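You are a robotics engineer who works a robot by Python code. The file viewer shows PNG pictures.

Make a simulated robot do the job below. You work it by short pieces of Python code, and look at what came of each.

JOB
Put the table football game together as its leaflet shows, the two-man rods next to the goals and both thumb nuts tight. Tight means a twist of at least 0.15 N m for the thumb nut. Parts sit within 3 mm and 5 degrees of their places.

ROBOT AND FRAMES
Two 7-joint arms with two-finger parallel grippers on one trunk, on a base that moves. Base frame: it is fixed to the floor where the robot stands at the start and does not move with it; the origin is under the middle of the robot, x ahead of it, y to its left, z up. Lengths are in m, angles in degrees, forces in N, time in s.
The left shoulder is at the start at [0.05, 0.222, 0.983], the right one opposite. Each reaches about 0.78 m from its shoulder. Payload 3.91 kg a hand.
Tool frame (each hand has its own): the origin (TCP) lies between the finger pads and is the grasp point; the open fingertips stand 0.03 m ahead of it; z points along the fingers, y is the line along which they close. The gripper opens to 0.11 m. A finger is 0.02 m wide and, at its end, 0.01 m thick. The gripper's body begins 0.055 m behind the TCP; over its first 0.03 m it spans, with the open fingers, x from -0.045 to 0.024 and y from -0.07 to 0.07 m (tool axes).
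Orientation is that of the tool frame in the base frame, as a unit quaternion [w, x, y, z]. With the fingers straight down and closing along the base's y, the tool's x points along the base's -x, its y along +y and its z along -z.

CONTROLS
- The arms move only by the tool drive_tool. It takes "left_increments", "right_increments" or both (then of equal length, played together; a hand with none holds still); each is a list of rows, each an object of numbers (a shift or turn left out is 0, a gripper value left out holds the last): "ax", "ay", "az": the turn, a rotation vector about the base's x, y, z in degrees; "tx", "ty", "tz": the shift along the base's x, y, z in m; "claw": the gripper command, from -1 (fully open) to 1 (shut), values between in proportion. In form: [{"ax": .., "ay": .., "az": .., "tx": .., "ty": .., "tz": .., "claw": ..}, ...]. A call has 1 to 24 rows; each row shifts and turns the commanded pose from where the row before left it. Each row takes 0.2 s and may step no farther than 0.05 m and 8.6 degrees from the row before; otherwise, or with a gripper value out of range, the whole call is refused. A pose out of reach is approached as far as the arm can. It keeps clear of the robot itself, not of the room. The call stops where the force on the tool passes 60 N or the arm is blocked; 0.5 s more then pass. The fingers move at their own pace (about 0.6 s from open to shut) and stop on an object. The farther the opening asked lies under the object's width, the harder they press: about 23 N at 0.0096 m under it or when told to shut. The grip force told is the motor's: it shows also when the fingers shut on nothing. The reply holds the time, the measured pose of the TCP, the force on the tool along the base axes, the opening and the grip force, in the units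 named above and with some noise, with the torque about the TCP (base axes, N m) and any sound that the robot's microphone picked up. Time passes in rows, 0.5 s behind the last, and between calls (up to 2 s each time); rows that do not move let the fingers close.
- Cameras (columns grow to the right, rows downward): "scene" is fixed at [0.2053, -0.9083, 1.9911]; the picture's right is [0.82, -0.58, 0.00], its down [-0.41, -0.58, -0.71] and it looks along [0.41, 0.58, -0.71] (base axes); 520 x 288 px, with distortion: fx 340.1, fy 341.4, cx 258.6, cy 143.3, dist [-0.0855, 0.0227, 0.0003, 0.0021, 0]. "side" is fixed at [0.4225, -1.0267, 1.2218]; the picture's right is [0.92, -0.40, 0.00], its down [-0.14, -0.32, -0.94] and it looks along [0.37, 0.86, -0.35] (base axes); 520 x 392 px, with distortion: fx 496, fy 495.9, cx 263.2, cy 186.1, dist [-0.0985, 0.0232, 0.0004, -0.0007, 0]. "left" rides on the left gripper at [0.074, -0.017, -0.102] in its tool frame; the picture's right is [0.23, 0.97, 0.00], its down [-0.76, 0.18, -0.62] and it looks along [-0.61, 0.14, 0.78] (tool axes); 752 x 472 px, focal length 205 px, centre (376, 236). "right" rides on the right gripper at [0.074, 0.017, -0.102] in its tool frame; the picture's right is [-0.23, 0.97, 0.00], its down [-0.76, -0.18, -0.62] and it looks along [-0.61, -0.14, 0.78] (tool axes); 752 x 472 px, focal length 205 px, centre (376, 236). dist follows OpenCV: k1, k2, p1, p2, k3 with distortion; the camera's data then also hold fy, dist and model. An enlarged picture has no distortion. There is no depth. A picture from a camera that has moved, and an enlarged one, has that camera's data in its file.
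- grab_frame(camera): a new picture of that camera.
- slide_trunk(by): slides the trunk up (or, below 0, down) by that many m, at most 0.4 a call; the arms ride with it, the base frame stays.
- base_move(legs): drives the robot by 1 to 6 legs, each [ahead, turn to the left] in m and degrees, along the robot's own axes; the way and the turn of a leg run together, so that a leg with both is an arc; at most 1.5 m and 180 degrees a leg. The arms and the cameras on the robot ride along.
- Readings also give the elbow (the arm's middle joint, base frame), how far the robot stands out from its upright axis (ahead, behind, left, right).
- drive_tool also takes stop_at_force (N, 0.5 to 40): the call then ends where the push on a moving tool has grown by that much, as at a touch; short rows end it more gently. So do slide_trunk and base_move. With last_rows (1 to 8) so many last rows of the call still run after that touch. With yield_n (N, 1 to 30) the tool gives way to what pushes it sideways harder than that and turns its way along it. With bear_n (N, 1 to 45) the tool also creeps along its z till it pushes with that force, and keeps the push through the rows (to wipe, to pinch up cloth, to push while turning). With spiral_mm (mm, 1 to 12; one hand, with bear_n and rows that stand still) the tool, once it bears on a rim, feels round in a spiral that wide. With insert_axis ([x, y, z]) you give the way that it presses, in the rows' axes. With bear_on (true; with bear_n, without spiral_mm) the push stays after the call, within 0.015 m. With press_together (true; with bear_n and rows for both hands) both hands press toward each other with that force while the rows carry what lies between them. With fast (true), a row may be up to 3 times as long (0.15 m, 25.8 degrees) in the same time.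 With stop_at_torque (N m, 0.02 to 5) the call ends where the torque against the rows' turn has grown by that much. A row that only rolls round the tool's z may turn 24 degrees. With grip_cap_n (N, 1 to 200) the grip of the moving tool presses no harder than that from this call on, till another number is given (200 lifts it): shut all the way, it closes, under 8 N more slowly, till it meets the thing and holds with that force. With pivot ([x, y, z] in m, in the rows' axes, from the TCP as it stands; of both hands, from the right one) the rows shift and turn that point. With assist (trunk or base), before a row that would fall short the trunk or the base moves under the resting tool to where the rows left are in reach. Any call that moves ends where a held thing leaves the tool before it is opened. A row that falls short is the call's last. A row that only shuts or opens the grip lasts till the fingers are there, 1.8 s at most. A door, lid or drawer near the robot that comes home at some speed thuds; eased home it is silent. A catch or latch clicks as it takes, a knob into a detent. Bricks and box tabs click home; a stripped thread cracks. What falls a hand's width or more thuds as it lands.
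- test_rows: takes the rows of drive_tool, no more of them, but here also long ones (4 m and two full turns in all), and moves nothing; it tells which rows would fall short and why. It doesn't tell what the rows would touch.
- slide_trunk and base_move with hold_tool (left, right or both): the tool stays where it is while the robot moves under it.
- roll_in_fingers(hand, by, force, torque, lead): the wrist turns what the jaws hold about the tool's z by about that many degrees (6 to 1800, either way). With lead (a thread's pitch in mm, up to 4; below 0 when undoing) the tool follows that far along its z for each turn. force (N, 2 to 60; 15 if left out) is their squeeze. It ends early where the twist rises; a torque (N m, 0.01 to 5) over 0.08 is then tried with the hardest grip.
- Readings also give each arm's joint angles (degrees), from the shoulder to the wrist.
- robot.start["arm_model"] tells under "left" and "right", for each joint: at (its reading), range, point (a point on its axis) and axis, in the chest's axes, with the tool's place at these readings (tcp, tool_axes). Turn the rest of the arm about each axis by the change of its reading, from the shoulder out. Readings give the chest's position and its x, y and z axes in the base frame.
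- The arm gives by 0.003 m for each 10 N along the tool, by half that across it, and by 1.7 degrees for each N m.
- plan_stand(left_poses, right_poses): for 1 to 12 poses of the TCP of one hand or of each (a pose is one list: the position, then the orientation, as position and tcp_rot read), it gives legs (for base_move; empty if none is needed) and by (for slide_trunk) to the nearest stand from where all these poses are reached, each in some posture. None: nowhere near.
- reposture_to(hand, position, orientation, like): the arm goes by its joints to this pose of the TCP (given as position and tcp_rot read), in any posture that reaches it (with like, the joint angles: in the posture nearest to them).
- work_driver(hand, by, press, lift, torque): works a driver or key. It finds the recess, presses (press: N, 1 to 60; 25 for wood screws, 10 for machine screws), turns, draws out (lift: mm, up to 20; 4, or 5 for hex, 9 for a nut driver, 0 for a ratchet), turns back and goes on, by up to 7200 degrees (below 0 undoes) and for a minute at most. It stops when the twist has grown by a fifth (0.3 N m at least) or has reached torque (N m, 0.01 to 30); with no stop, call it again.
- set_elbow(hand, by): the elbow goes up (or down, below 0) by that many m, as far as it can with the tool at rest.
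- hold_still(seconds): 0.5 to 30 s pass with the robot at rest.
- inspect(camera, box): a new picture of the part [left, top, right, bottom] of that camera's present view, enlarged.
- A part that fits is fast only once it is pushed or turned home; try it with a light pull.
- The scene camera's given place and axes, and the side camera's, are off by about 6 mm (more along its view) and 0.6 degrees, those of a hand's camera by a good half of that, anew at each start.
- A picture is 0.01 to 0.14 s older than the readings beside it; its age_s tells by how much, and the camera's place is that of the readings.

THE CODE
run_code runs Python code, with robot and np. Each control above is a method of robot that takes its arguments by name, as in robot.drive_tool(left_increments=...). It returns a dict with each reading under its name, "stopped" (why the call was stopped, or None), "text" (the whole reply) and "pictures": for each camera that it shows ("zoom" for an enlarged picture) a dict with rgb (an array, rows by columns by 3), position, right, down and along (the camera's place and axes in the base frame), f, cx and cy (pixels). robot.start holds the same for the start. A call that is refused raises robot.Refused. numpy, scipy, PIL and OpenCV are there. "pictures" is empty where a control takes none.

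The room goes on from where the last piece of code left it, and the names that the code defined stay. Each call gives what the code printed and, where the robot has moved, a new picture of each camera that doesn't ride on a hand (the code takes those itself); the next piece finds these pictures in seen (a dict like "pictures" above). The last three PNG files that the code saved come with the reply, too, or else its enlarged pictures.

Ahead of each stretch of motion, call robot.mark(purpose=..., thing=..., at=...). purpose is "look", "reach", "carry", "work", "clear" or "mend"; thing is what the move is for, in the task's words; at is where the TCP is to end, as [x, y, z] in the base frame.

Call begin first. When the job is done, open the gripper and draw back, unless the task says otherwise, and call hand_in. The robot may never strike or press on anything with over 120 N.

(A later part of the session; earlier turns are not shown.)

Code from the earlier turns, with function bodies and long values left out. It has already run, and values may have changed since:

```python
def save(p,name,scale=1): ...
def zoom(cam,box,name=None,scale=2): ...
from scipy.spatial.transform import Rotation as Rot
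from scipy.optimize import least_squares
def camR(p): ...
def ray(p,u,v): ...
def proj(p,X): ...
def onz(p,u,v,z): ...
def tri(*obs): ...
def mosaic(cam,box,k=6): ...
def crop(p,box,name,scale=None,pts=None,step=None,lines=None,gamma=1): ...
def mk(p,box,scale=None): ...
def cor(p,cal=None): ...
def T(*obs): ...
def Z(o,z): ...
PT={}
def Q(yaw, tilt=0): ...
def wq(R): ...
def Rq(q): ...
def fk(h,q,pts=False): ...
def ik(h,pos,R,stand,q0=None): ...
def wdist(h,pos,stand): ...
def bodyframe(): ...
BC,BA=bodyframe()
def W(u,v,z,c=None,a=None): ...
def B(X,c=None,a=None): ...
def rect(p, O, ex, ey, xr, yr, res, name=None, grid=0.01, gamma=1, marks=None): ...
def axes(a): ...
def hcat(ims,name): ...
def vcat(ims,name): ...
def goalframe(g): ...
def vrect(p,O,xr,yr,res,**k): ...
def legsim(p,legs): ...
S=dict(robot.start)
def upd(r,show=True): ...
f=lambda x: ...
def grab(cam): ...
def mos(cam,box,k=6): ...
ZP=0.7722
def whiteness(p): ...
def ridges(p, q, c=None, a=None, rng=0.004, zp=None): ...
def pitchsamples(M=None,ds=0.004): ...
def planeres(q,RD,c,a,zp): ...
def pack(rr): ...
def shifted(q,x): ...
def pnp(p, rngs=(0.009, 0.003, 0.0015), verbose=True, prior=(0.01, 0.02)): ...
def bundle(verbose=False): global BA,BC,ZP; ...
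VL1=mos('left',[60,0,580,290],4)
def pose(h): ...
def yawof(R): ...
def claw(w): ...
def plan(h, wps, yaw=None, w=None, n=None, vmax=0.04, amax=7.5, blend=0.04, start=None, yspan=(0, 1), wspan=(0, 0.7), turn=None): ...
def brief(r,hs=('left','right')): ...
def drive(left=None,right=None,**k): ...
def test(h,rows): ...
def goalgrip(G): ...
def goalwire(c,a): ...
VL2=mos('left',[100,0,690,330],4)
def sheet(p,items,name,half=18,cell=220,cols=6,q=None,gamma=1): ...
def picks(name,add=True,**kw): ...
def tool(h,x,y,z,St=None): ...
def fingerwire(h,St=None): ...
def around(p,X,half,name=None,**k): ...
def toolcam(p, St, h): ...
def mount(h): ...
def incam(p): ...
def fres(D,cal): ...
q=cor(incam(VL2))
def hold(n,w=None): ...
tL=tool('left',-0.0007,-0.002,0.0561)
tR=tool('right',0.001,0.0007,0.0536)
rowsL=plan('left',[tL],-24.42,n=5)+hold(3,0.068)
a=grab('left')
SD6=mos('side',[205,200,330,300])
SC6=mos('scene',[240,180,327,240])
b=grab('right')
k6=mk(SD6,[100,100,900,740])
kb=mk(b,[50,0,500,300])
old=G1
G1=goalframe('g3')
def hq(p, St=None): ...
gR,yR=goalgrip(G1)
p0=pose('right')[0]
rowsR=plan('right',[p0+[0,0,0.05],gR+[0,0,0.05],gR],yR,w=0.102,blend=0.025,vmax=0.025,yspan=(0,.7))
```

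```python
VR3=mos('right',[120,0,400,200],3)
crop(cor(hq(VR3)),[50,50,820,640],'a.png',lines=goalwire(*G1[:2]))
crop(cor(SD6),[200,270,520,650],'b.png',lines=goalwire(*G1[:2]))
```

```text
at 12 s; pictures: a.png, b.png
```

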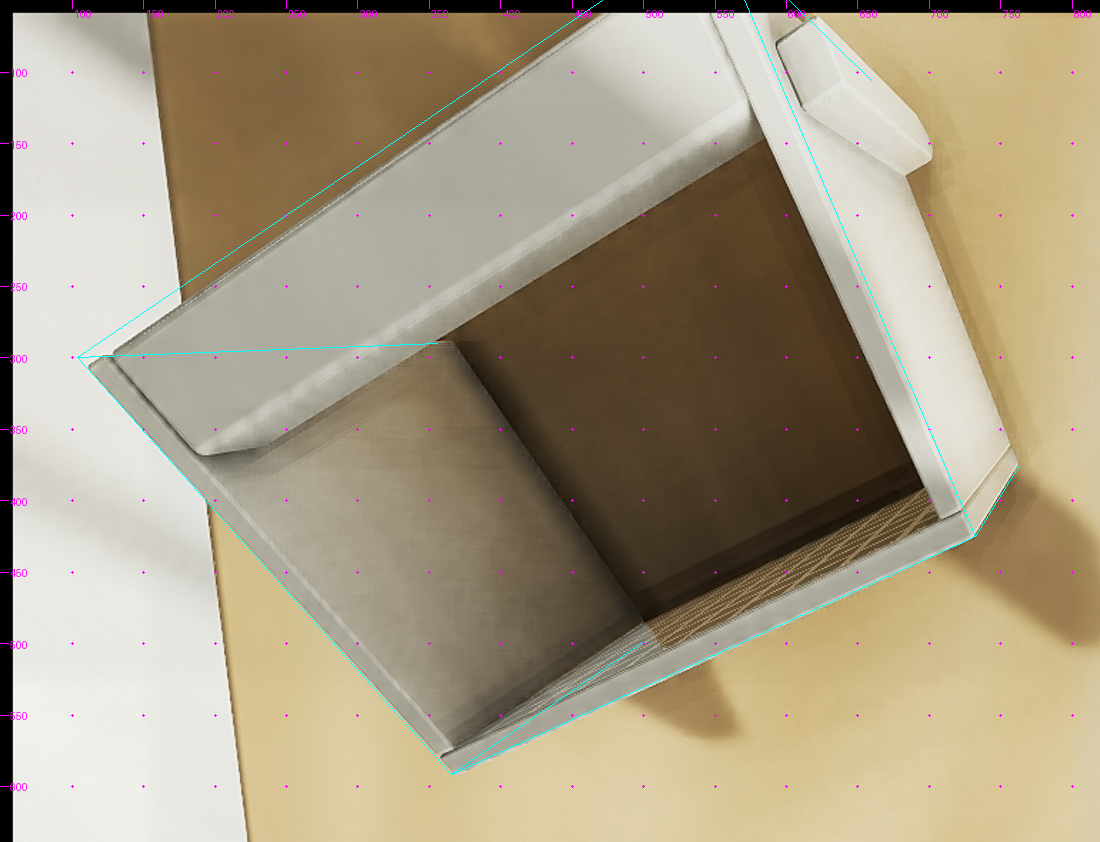

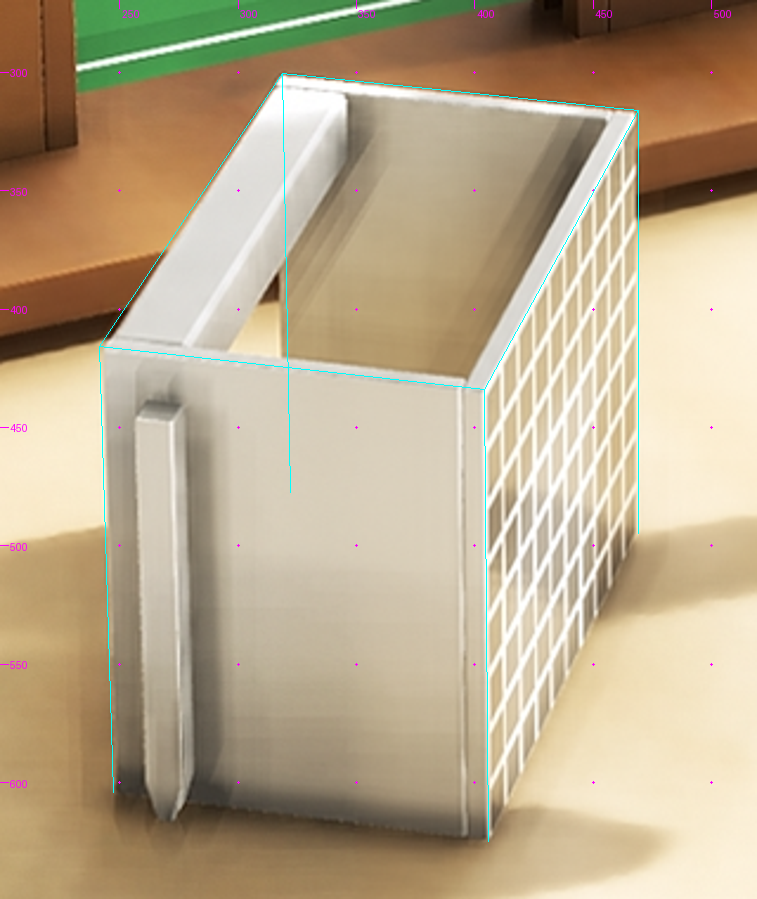

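```python
gR=gR+[0.0004,-0.0003,0]
robot.mark(purpose='mend',thing='goal',at=[float(x) for x in gR])
rowsR=plan('right',[p0+[0,0,0.05],gR+[0,0,0.054],gR+[0,0,0.001]],yR,w=0.098,blend=0.02,vmax=0.02,yspan=(0,.7))
drive(right=rowsR)
b=grab('right');crop(cor(b),[200,30,600,330],'a.png')
drive(right=hold(5,0.066),grip_cap_n=6)
b=grab('right');crop(cor(b),[200,30,600,330],'b.png')
```

```text
t 14.0 stopped None
  right [0.7182, -0.2922, 0.8281] yaw -37.30 lean [0.07 0.22] F [0.1, 0.1, -0.1] M [0.01, 0.01, 0.01] w 0.0974 0.0 q [89.1, 76.7, -96.9, 106.5, -92.2, 82.3, -116.7]
   ["right joints allow a turn about the tool's z of: [280.0, -50.0]"]
t 16.6 stopped None
  right [0.7182, -0.2922, 0.8282] yaw -37.30 lean [0.07 0.22] F [0.3, 0.0, 0.0] M [-0.01, 0.02, 0.01] w 0.0785 4.8 q [89.1, 76.7, -96.9, 106.5, -92.2, 82.3, -116.7]
   ["right joints allow a turn about the tool's z of: [280.0, -50.0]"]
at 17 s; pictures: scene, side, a.png, b.png
```

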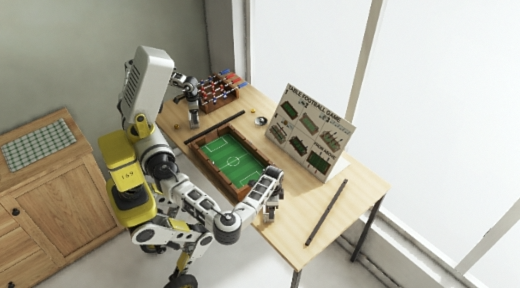

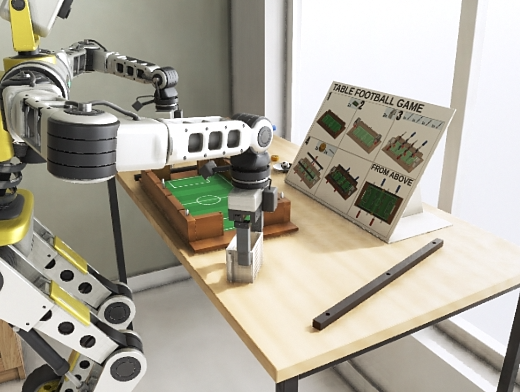

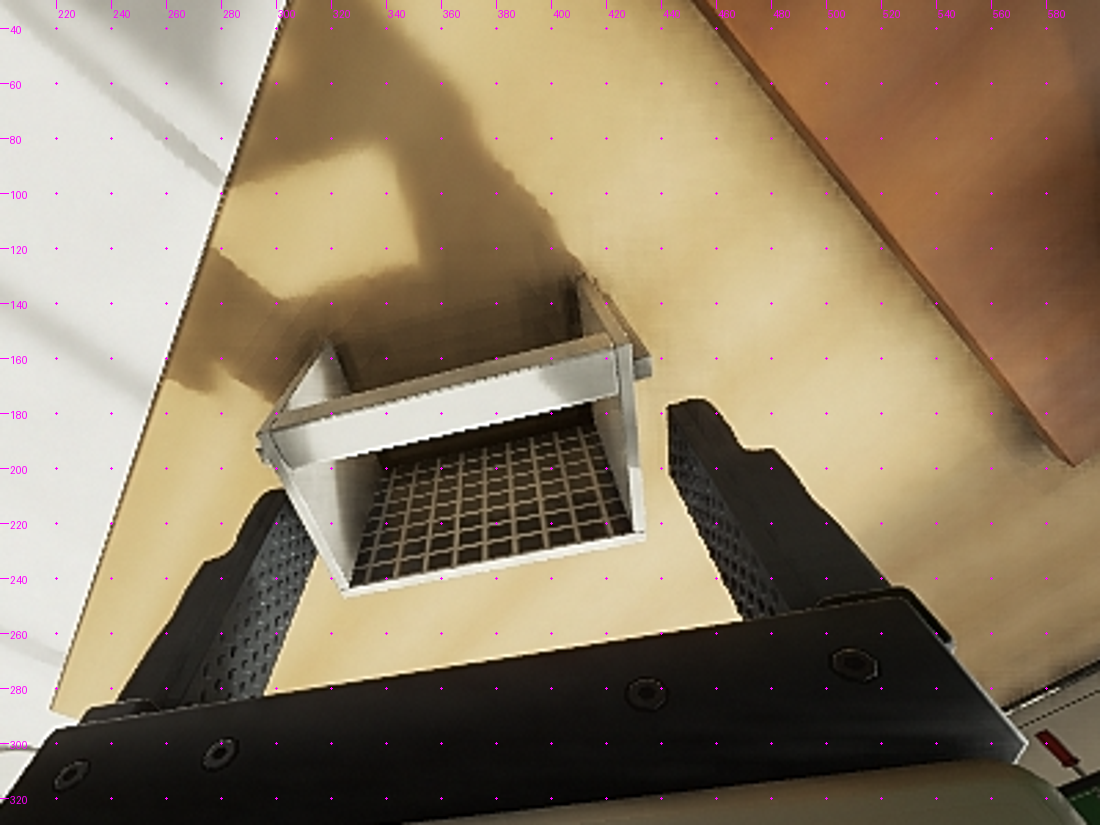

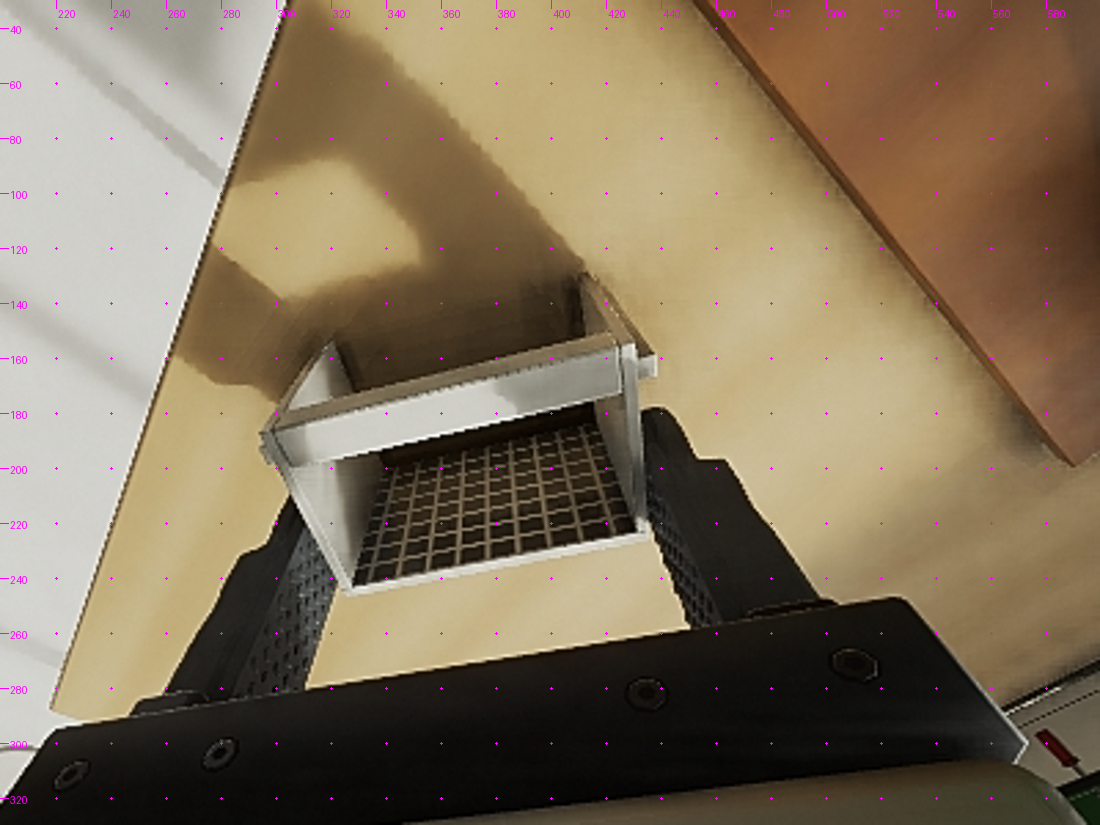

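```python
hR=W(0,-0.2145,0.899);hL=W(0,0.2145,0.899)
pR,pL=pose('right')[0],pose('left')[0]
n=20
rowsR=hold(1)+plan('right',[pR+[0,0,0.085],hR+[0,0,0.015],hR],BA-90,n=n,blend=[0.04,0.015],yspan=(0.12,0.9))
rowsL=hold(1)+plan('left',[pL+[0,0,0.085],hL+[0,0,0.015],hL],BA+90,n=n,blend=[0.04,0.015],yspan=(0.08,0.97))
print(max(abs(r.get('az',0)) for r in rowsL))
test('left',rowsL);test('right',rowsR)
```

```text
7.508093870391727
left 21 every row is in reach
right 21 every row is in reach
at 17 s; pictures: scene, side
```

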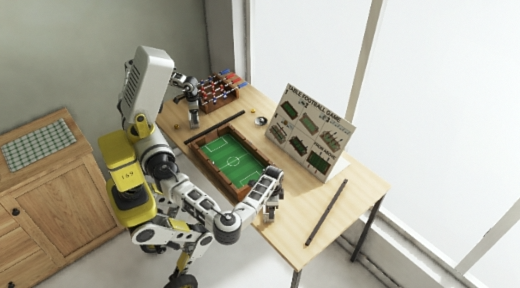

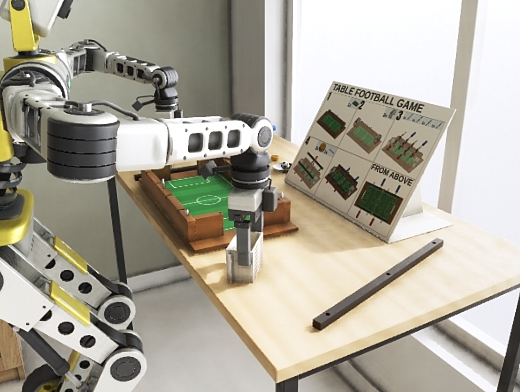

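```python
robot.mark(purpose='carry',thing='goals',at=[float(x) for x in W(0,-0.2145,0.842)])
drive(left=rowsL,right=rowsR,grip_cap_n=20)
print(hL,hR)
VL4=mos('left',[60,0,690,330],4);VR4=mos('right',[60,0,690,330],4)
for p in(VL4,VR4): p['S']=dict(S); pnp(p,rngs=(0.004,0.002,0.0015))
def bodywire():
    L=[]; z=ZP+0.0477
    for s in(-1,1):
        for t in(-1,1):
            L.append([W(t*u,s*v,z) for u,v in[(.1,.18),(.04,.18),(.04,.185),(.045,.185),(.045,.191),(.04,.191),(.04,.196),(.1,.196)]])
    return L
crop(VL4['pnp'],[400,80,2200,1300],'a.png',lines=bodywire());crop(VR4['pnp'],[400,80,2200,1300],'b.png',lines=bodywire())
```

```text
t 21.3 stopped None
  left [0.7335, 0.2568, 0.8985] yaw 93.24 lean [ 0. -0.] F [0.2, 0.3, -1.1] M [0.01, -0.01, -0.01] w 0.0776 22.7 q [108.5, 47.9, -105.9, 119.5, -80.1, 82.3, -13.7]
  right [0.7558, -0.1707, 0.9004] yaw -86.92 lean [0.24 0.09] F [0.0, 0.9, -0.1] M [0.0, 0.0, 0.0] w 0.0779 18.2 q [98.5, 58.1, -95.2, 108.2, -85.3, 90.3, -47.1]
   ["left joints allow a turn about the tool's z of: [160.0, -200.0]", "right joints allow a turn about the tool's z of: [220.0, -120.0]"]
[0.7342 0.2586 0.899 ] [ 0.7559 -0.1699  0.899 ]
left n 126 / 126 rms mm 0.018 dpos [ 0.3015 -1.3091 -0.3249] drot [-0.1843 -0.0095 -0.1399] ['end1', 'pen1', 'pens1-1', 'pens11', 'side-1', 'side1']
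right n 123 / 123 rms mm 0.023 dpos [0.9115 2.77   0.2832] drot [ 0.117  -0.1789  0.0887] ['end-1', 'pen-1', 'pens-1-1', 'pens-11', 'side-1', 'side1']
at 21 s; pictures: scene, side, a.png, b.png
```

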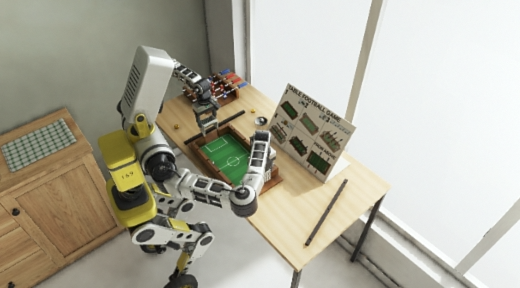

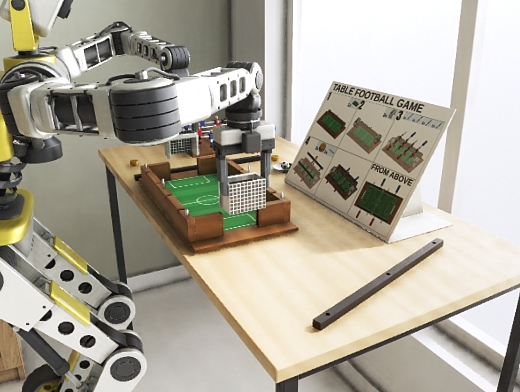

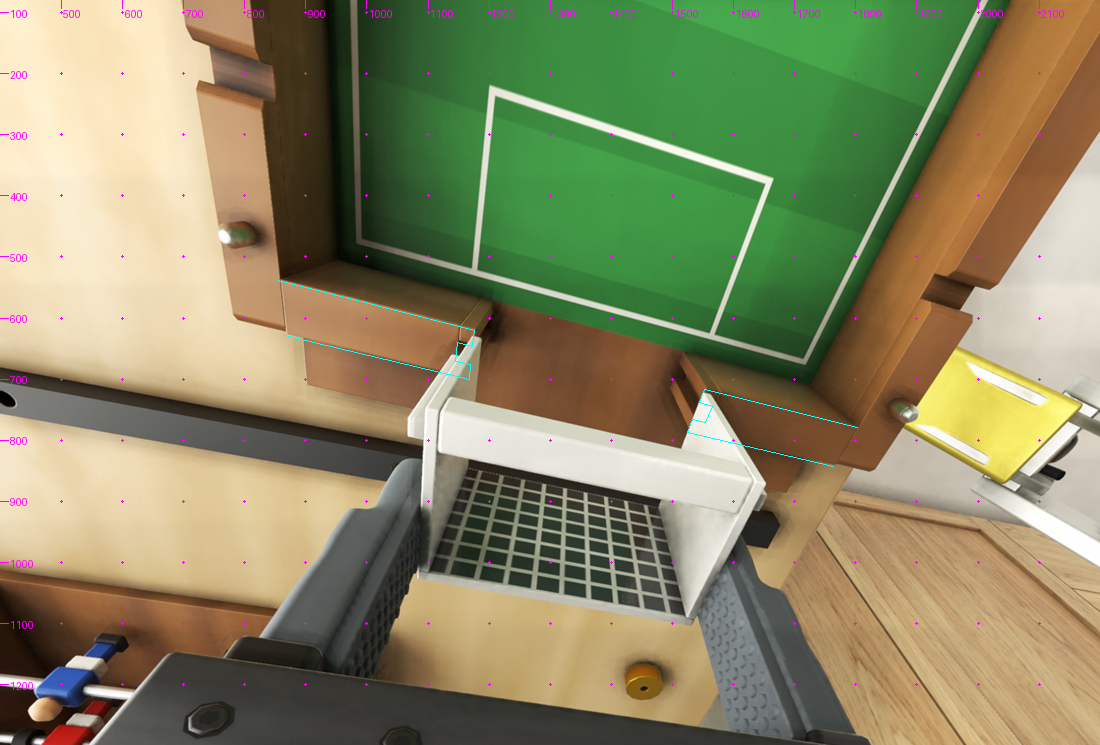

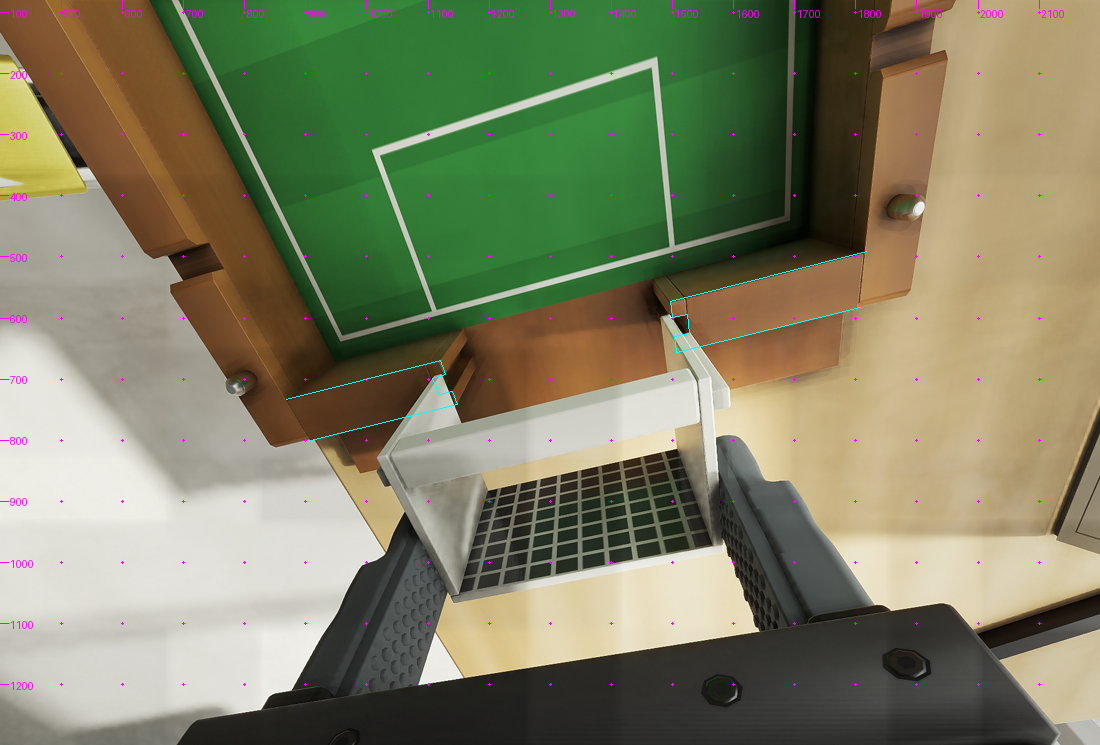

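```python
GM=dict(Fp=(.0237,.0391,0),Fm=(.0237,-.0391,0),Bp=(-.0237,.0391,0),Bm=(-.0237,-.0391,0),Lp=(.0237,.0391,.062),Lm=(.0237,-.0391,.062),Rp=(.0181,.0438,.006),Rm=(.0181,-.0438,.006))
def toolpose(p):
    # TCP pose in the frame in which the body is at its model pose, from the picture's own fit
    q=p['pnp']; t=cor(incam(p)); R=camR(q).T@camR(t); return q['position']-R@t['position'],Rot.from_matrix(R)
for p,nm in((VL4,'a.png'),(VR4,'b.png')):
    t,R=toolpose(p); print(p['cam'],t,yawof(R),np.degrees(R.as_matrix()[:2,2]),'reading',pose(p['cam'])[0])
    sheet(p,[(k,t+R.apply(np.array(v)+[0.01,0,0.0065])) for k,v in GM.items()],nm,half=30,cell=300,cols=4,q=p['pnp'],gamma=1.3)
```

```text
left [0.734  0.257  0.8991] 93.23290464174646 [-0.0694  0.0228] reading [0.7335 0.2568 0.8985]
right [ 0.7549 -0.1711  0.9   ] -86.95972579843774 [ 0.1554 -0.046 ] reading [ 0.7558 -0.1707  0.9004]
at 21 s; pictures: a.png, b.png
```

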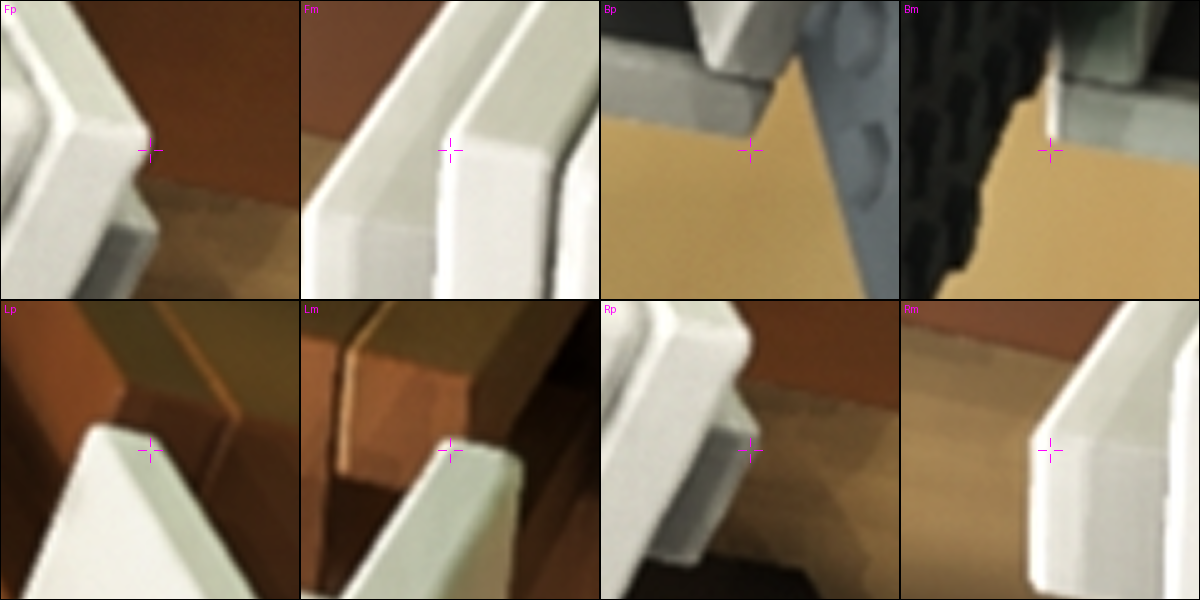

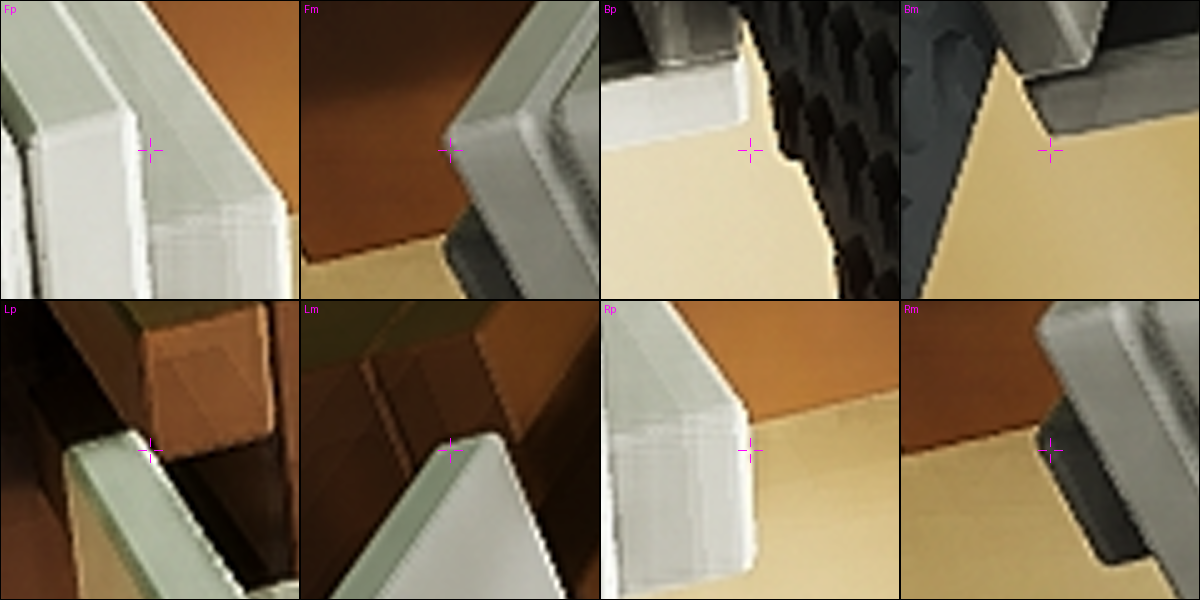

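```python
def fitobj(q,obs,model,t0,R0,sig=1.0,prior=(0.01,0.05)):
    M=np.array([model[k] for k in obs]); uv=np.array([o[1:] for o in obs.values()])
    f=lambda x:np.r_[((proj(q,t0+x[:3]+(Rot.from_rotvec(x[3:])*R0).apply(M))-uv)/sig).ravel(),x[:3]/prior[0],x[3:]/prior[1]]
    s=least_squares(f,np.zeros(6),x_scale=1e-3); print('  res',s.fun[:-6].round(1))
    return t0+s.x[:3],Rot.from_rotvec(s.x[3:])*R0
oL=picks('a.png',add=False,Fp=(155,135),Fm=(443,137),Bp=(752,139),Bm=(1046,140),Lp=(156,436),Lm=(443,436),Rp=(762,438),Rm=(1030,436))
oR=picks('b.png',add=False,Fp=(135,108),Fm=(440,135),Bp=(749,122),Bm=(1049,139),Lp=(138,428),Lm=(444,441),Rp=(749,405),Rm=(1033,433))
GP={}
for p,o,s in((VL4,oL,1),(VR4,oR,-1)):
    t,R=toolpose(p); c,Rg=fitobj(p['pnp'],o,GM,t+R.apply([0.01,0,0.0065]),R); GP[p['cam']]=(c,Rg)
    print(p['cam'],'in tool',R.inv().apply(c-t),np.degrees((R.inv()*Rg).as_rotvec()),'yaw-BA',yawof(Rg)-BA,'lean',np.degrees(Rg.as_matrix()[:2,2]))
    for y in(-1,1): print('   rib tip',B(c+Rg.apply([0.016,y*0.0415,0.062])),'rib top',B(c+Rg.apply([0.016,y*0.0415,0.006])))
eu,ev=axes(BA);zw=ZP+0.0477
hcat([rect(VL4['pnp'],W(0,0,zw),eu,ev,(.025,.06),(.172,.205),.00006,grid=.005),rect(VR4['pnp'],W(0,0,zw),eu,ev,(.025,.06),(-.205,-.172),.00006,grid=.005)],'a.png')
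hcat([rect(VL1['pnp'],W(0,0,zw),eu,ev,(-.06,.06),(.172,.205),.0001,grid=.005)],'b.png')
SD7=mos('side',[200,160,300,240]);pnp(SD7) if 0 else None
crop(cor(SD7),[150,130,680,560],'c.png',lines=bodywire())
```

```text
res [ 0.3  0.1 -1.  -0.3  0.4  0.7 -0.4  0.6 -0.3 -0.5  0.3 -0.4 -1.1 -0.3  1.7  0.1]
left in tool [ 0.0105 -0.0002  0.0062] [-0.0397  0.1278 -0.1245] yaw-BA 90.46043260739157 lean [-0.1017 -0.1071]
   rib tip [0.0415 0.1867 0.8309] rib top [0.0416 0.1868 0.8869]
   rib tip [-0.0415  0.186   0.8311] rib top [-0.0414  0.1861  0.8871]
  res [ 0.8 -0.3 -0.7 -0.7  0.7  0.  -0.3 -0.   0.3 -0.4 -0.5  0.3 -1.5  0.8  1.2  0.4]
right in tool [ 0.0108 -0.      0.0066] [ 0.0868 -0.2219 -0.3854] yaw-BA -89.47186714462376 lean [ 0.0812 -0.2725]
   rib tip [-0.0426 -0.1895  0.8313] rib top [-0.0426 -0.1893  0.8873]
   rib tip [ 0.0404 -0.1888  0.8314] rib top [ 0.0403 -0.1885  0.8874]
at 21 s; pictures: a.png, b.png, c.png
```

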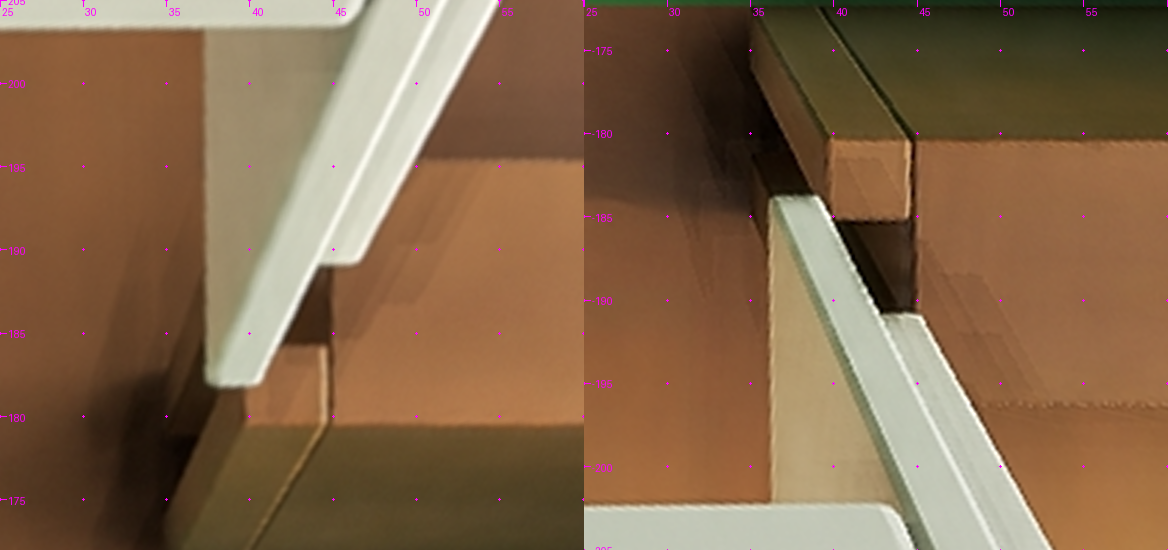

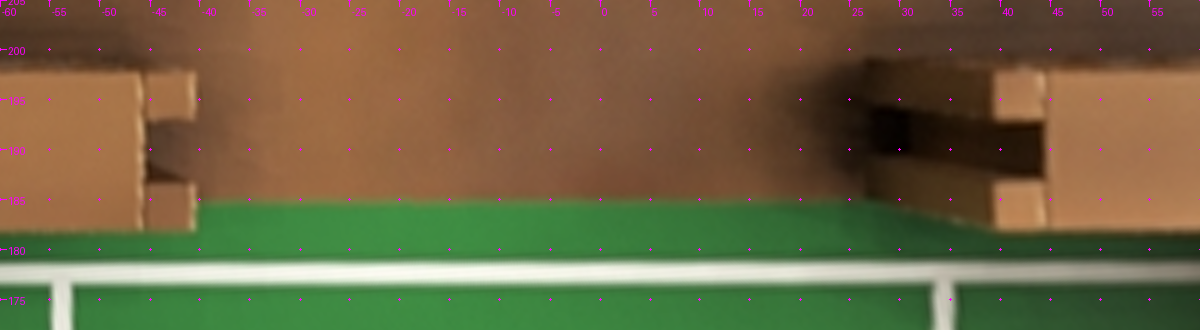

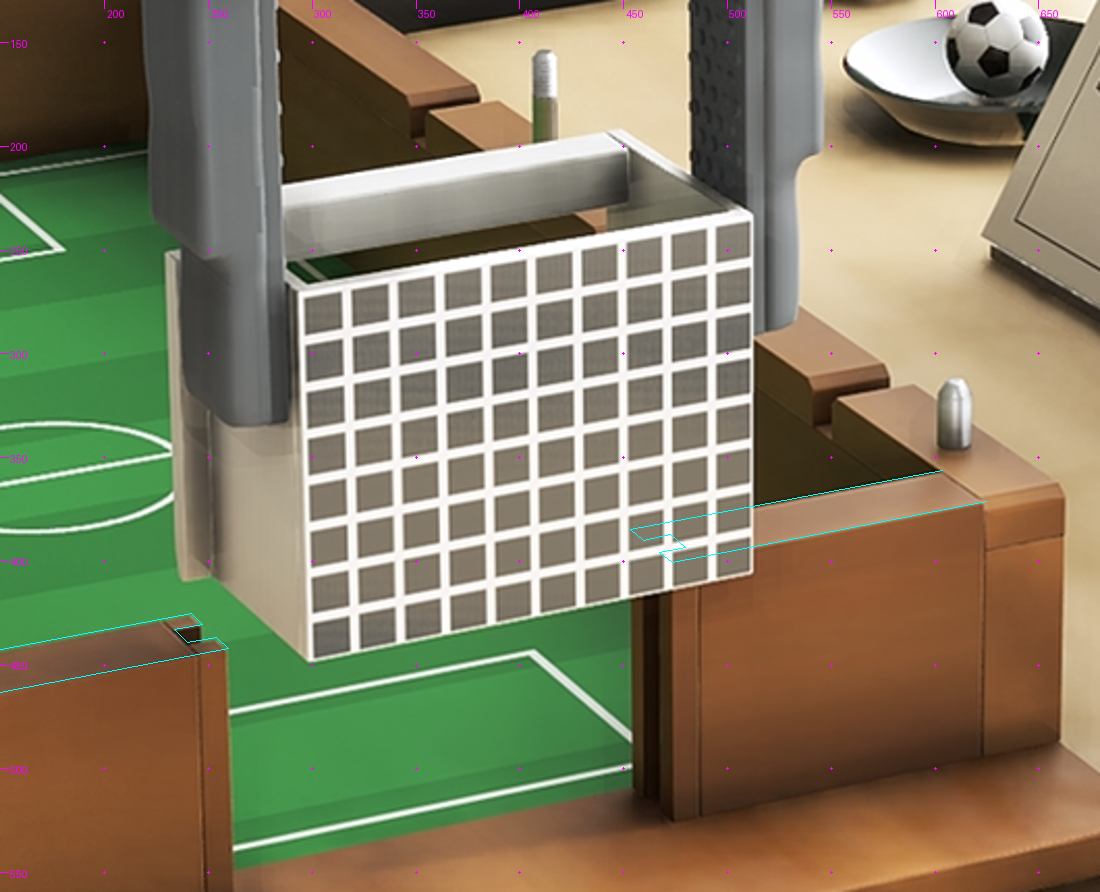

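```python
def delta(p,c,Rg,cd,Rd):
    # shift and turn of the TCP that takes the held thing from (c,Rg) to (cd,Rd)
    t,R=toolpose(p); D=Rd*Rg.inv(); return cd+D.apply(t-c)-t,np.degrees(D.as_rotvec())
def rows_of(d,r=(0,0,0),n=2,wts=None):
    wts=np.ones(n)/n if wts is None else np.array(wts)/np.sum(wts)
    return [dict(tx=float(d[0]*k),ty=float(d[1]*k),tz=float(d[2]*k),ax=float(r[0]*k),ay=float(r[1]*k),az=float(r[2]*k)) for k in wts]
INT={}
for p in(VL4,VR4):
    t,R=toolpose(p);c,Rg=GP[p['cam']];INT[p['cam']]=(R.inv().apply(c-t),R.inv()*Rg)
def goalerr(p,z):
    h=p['cam'];s=1 if h=='left' else -1; t,R=toolpose(p); c=t+R.apply(INT[h][0]);Rg=R*INT[h][1]
    cd=W(-0.0003,-0.0004+s*(0.188+0.016),z); d,r=delta(p,c,Rg,cd,Q(BA+s*90))
    print(h,'goal at',B(c),'move mm',d*1000,'turn',r); return d,r
zh=zw+0.062+0.003
dL,rL=goalerr(VL4,zh);dR,rR=goalerr(VR4,zh)
drive(left=rows_of(dL,rL),right=rows_of(dR,rR))
def look(h,box=(60,0,690,300),k=3,rngs=(0.004,0.0015)):
    p=mos(h,list(box),k); p['S']=dict(S); pnp(p,rngs=rngs); return p
VL5=look('left');VR5=look('right')
dL,rL=goalerr(VL5,zh);dR,rR=goalerr(VR5,zh)
vcat([around(VL5['pnp'],W(0,.188,zw),(220,100),scale=2.5),around(VR5['pnp'],W(0,-.188,zw),(220,100),scale=2.5)],'a.png')
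```

```text
left goal at [-0.      0.2024  0.893 ] move mm [-0.272   1.1368 -7.6838] turn [ 0.1066 -0.1021 -0.4603]
right goal at [-0.001  -0.2049  0.8934] move mm [ 0.5936  0.4506 -8.2166] turn [ 0.2728  0.0799 -0.5283]
t 22.1 stopped None
  left [0.733, 0.2588, 0.8914] yaw 92.59 lean [-0.16 -0.  ] F [1.2, 0.4, 0.5] M [-0.01, -0.01, 0.0] w 0.0776 22.6 q [107.7, 48.2, -106.4, 119.8, -81.2, 81.7, -14.2]
  right [0.7557, -0.17, 0.8931] yaw -87.32 lean [-0.09  0.24] F [-0.1, -0.2, -0.1] M [-0.01, -0.01, 0.01] w 0.0779 17.6 q [97.6, 57.9, -95.4, 107.8, -85.6, 89.5, -46.8]
   ["left joints allow a turn about the tool's z of: [150.0, -190.0]", "right joints allow a turn about the tool's z of: [220.0, -120.0]"]
left n 124 / 124 rms mm 0.017 dpos [-0.6517 -1.263   0.7718] drot [-0.1955 -0.0123 -0.1114] ['end1', 'pen1', 'pens1-1', 'pens11', 'side-1', 'side1']
right n 123 / 123 rms mm 0.027 dpos [ 0.8092  1.2541 -0.5469] drot [ 0.1221 -0.1997  0.0905] ['end-1', 'pen-1', 'pens-1-1', 'pens-11', 'side-1', 'side1']
left goal at [-0.0005  0.204   0.8856] move mm [ 0.165  -0.3873 -0.3335] turn [ 0.0643 -0.1098  0.1058]
right goal at [ 0.     -0.204   0.8862] move mm [-0.3512 -0.3707 -0.9212] turn [-0.0114 -0.3195  0.0335]
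at 22 s; pictures: scene, side, a.png
```

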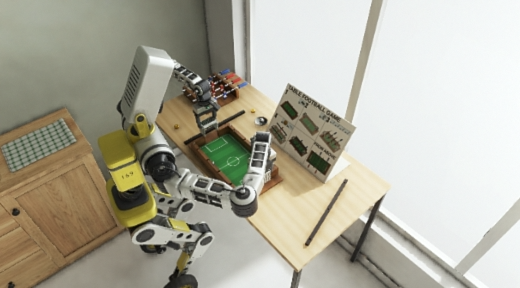

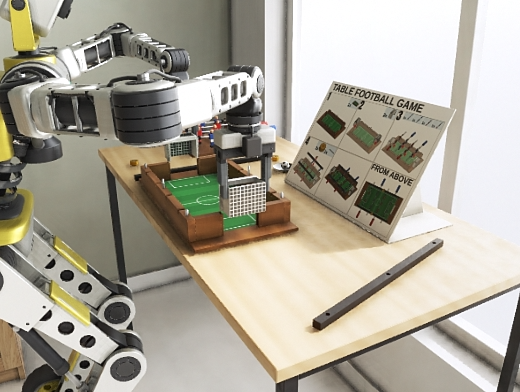

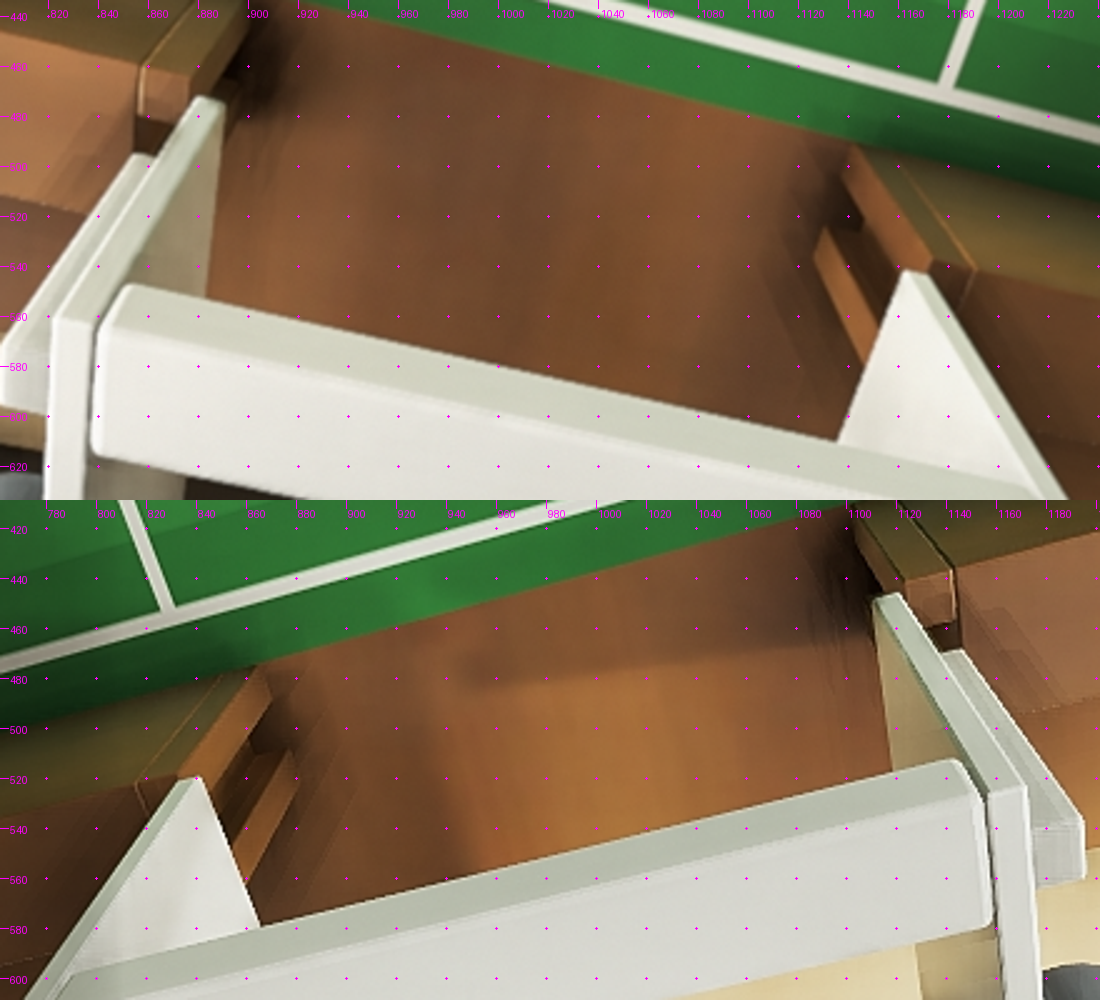

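```python
robot.mark(purpose='carry',thing='goals',at=[float(x) for x in W(0,-0.2145,0.841)])
dn=lambda d:rows_of([0,0,-d],n=int(np.ceil(d/0.004)))
drive(left=rows_of(dL,rL,1)+dn(0.0535),right=rows_of(dR,rR,1)+dn(0.0535),stop_at_force=7)
VL6=look('left');VR6=look('right')
dL,rL=goalerr(VL6,ZP+0.062);dR,rR=goalerr(VR6,ZP+0.062)
vcat([around(VL6['pnp'],W(0,.188,zw),(280,120),scale=2),around(VR6['pnp'],W(0,-.188,zw),(280,120),scale=2)],'a.png')
```

```text
t 23.4 stopped stopped in row 4 (right hand): the force on the tool changed by as much as was asked; the commanded pose now lies on the row's line, as far along as the tool got
  left [0.7357, 0.2579, 0.8884] yaw 92.68 lean [ 0.25 -0.08] F [0.0, 1.0, 0.7] M [-0.05, -0.08, 0.0] w 0.0776 22.6 q [107.2, 48.0, -106.4, 119.9, -82.1, 81.3, -13.7]
  right [0.7559, -0.1717, 0.8892] yaw -87.57 lean [0.81 0.18] F [0.0, -1.4, 1.4] M [0.01, -0.09, 0.0] w 0.0779 18.0 q [97.0, 58.3, -95.4, 108.4, -86.8, 88.8, -46.5]
   ["left joints allow a turn about the tool's z of: [160.0, -190.0]", "right joints allow a turn about the tool's z of: [220.0, -120.0]", "stopped in row 4 (right hand): the force on the tool changed by as much as was asked; the commanded pose now lies on the row's line, as far along as the tool got"]
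left n 125 / 125 rms mm 0.017 dpos [ 0.5969 -2.0285  0.1841] drot [-0.1018 -0.0738  0.0069] ['end1', 'pen1', 'pens1-1', 'pens11', 'side-1', 'side1']
right n 122 / 122 rms mm 0.028 dpos [ 0.5753  0.2449 -0.5897] drot [ 0.1137 -0.1575  0.1414] ['end-1', 'pen-1', 'pens-1-1', 'pens-11', 'side-1', 'side1']
left goal at [0.0005 0.2029 0.8827] move mm [ -0.8251   0.6607 -48.0813] turn [0.0468 0.3935 0.0549]
right goal at [ 0.0003 -0.205   0.8825] move mm [ -0.5675   0.5574 -47.9756] turn [0.2293 0.533  0.0906]
at 23 s; pictures: scene, side, a.png
```

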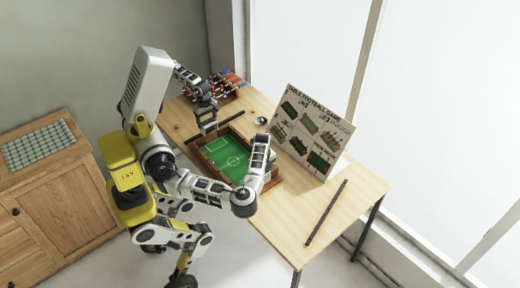

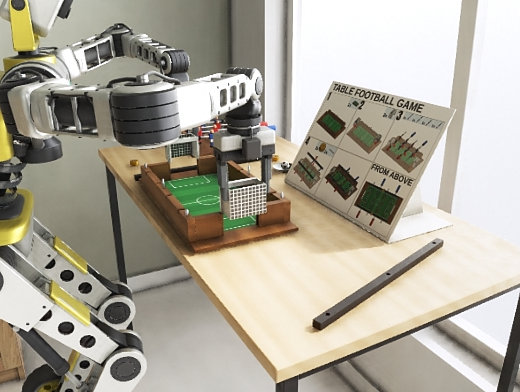

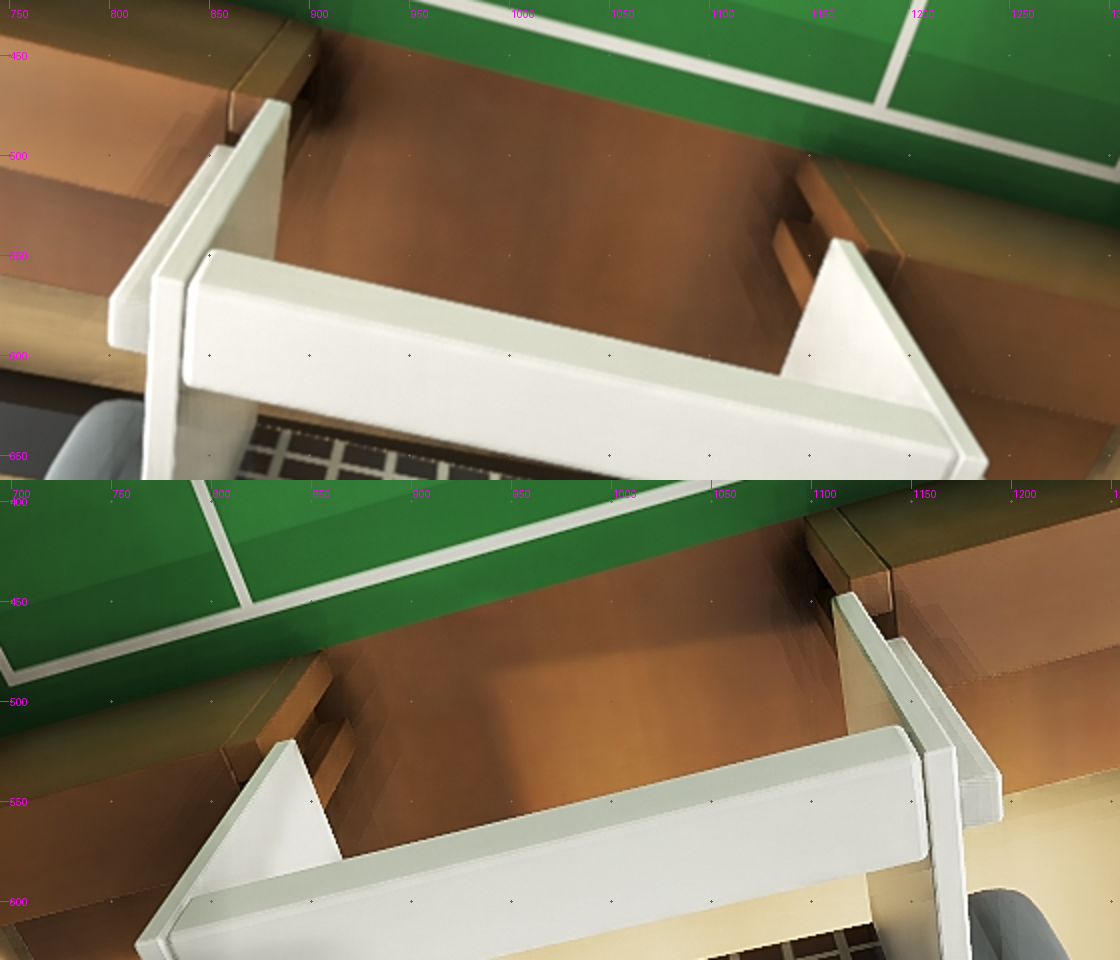

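```python
dL[2]=0.001;dR[2]=0.001
dL[0]-=0.0002;dR[0]-=0.0002
robot.mark(purpose='mend',thing='goals',at=[float(x) for x in W(0,-0.2145,0.841)])
drive(left=rows_of(dL,rL,1)+rows_of([0,0,-0.006],n=3)+dn(0.046),right=rows_of(dR,rR,1)+rows_of([0,0,-0.006],n=3)+dn(0.046),stop_at_force=6)
VL6=look('left');VR6=look('right')
dL,rL=goalerr(VL6,ZP+0.062);dR,rR=goalerr(VR6,ZP+0.062)
vcat([around(VL6['pnp'],W(0,.188,zw),(280,120),scale=2),around(VR6['pnp'],W(0,-.188,zw),(280,120),scale=2)],'a.png')
```

```text
t 27.3 stopped stopped in row 16 (left hand): the force on the tool changed by as much as was asked; the commanded pose now lies on the row's line, as far along as the tool got
  left [0.7336, 0.2591, 0.8424] yaw 92.75 lean [-0.16 -0.  ] F [1.5, -3.0, 0.1] M [-0.02, -0.18, 0.02] w 0.0776 22.7 q [101.2, 47.4, -109.3, 119.6, -88.5, 76.9, -12.6]
  right [0.7551, -0.1708, 0.8418] yaw -87.41 lean [0.07 0.41] F [0.7, -0.4, -0.3] M [0.0, -0.04, -0.06] w 0.0779 17.5 q [91.4, 57.9, -97.4, 108.0, -91.1, 83.5, -46.3]
   ["left joints allow a turn about the tool's z of: [160.0, -180.0]", "right joints allow a turn about the tool's z of: [210.0, -120.0]", "stopped in row 16 (left hand): the force on the tool changed by as much as was asked; the commanded pose now lies on the row's line, as far along as the tool got"]
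left n 119 / 119 rms mm 0.019 dpos [ 1.1912 -0.6418  0.8535] drot [-0.1501  0.0852  0.007 ] ['end1', 'pen1', 'pens1-1', 'pens11', 'side-1', 'side1']
right n 118 / 118 rms mm 0.03 dpos [-0.5253  0.8857  0.0391] drot [ 0.1444 -0.1837  0.1163] ['end-1', 'pen-1', 'pens-1-1', 'pens-11', 'side-1', 'side1']
left goal at [-0.0007  0.2036  0.8352] move mm [ 0.4279  0.0354 -0.6108] turn [-0.06   -0.2194 -0.0658]
right goal at [-0.0008 -0.2041  0.8353] move mm [ 0.495  -0.2244 -0.7714] turn [-0.0667 -0.099   0.1115]
at 27 s; pictures: scene, side, a.png
```

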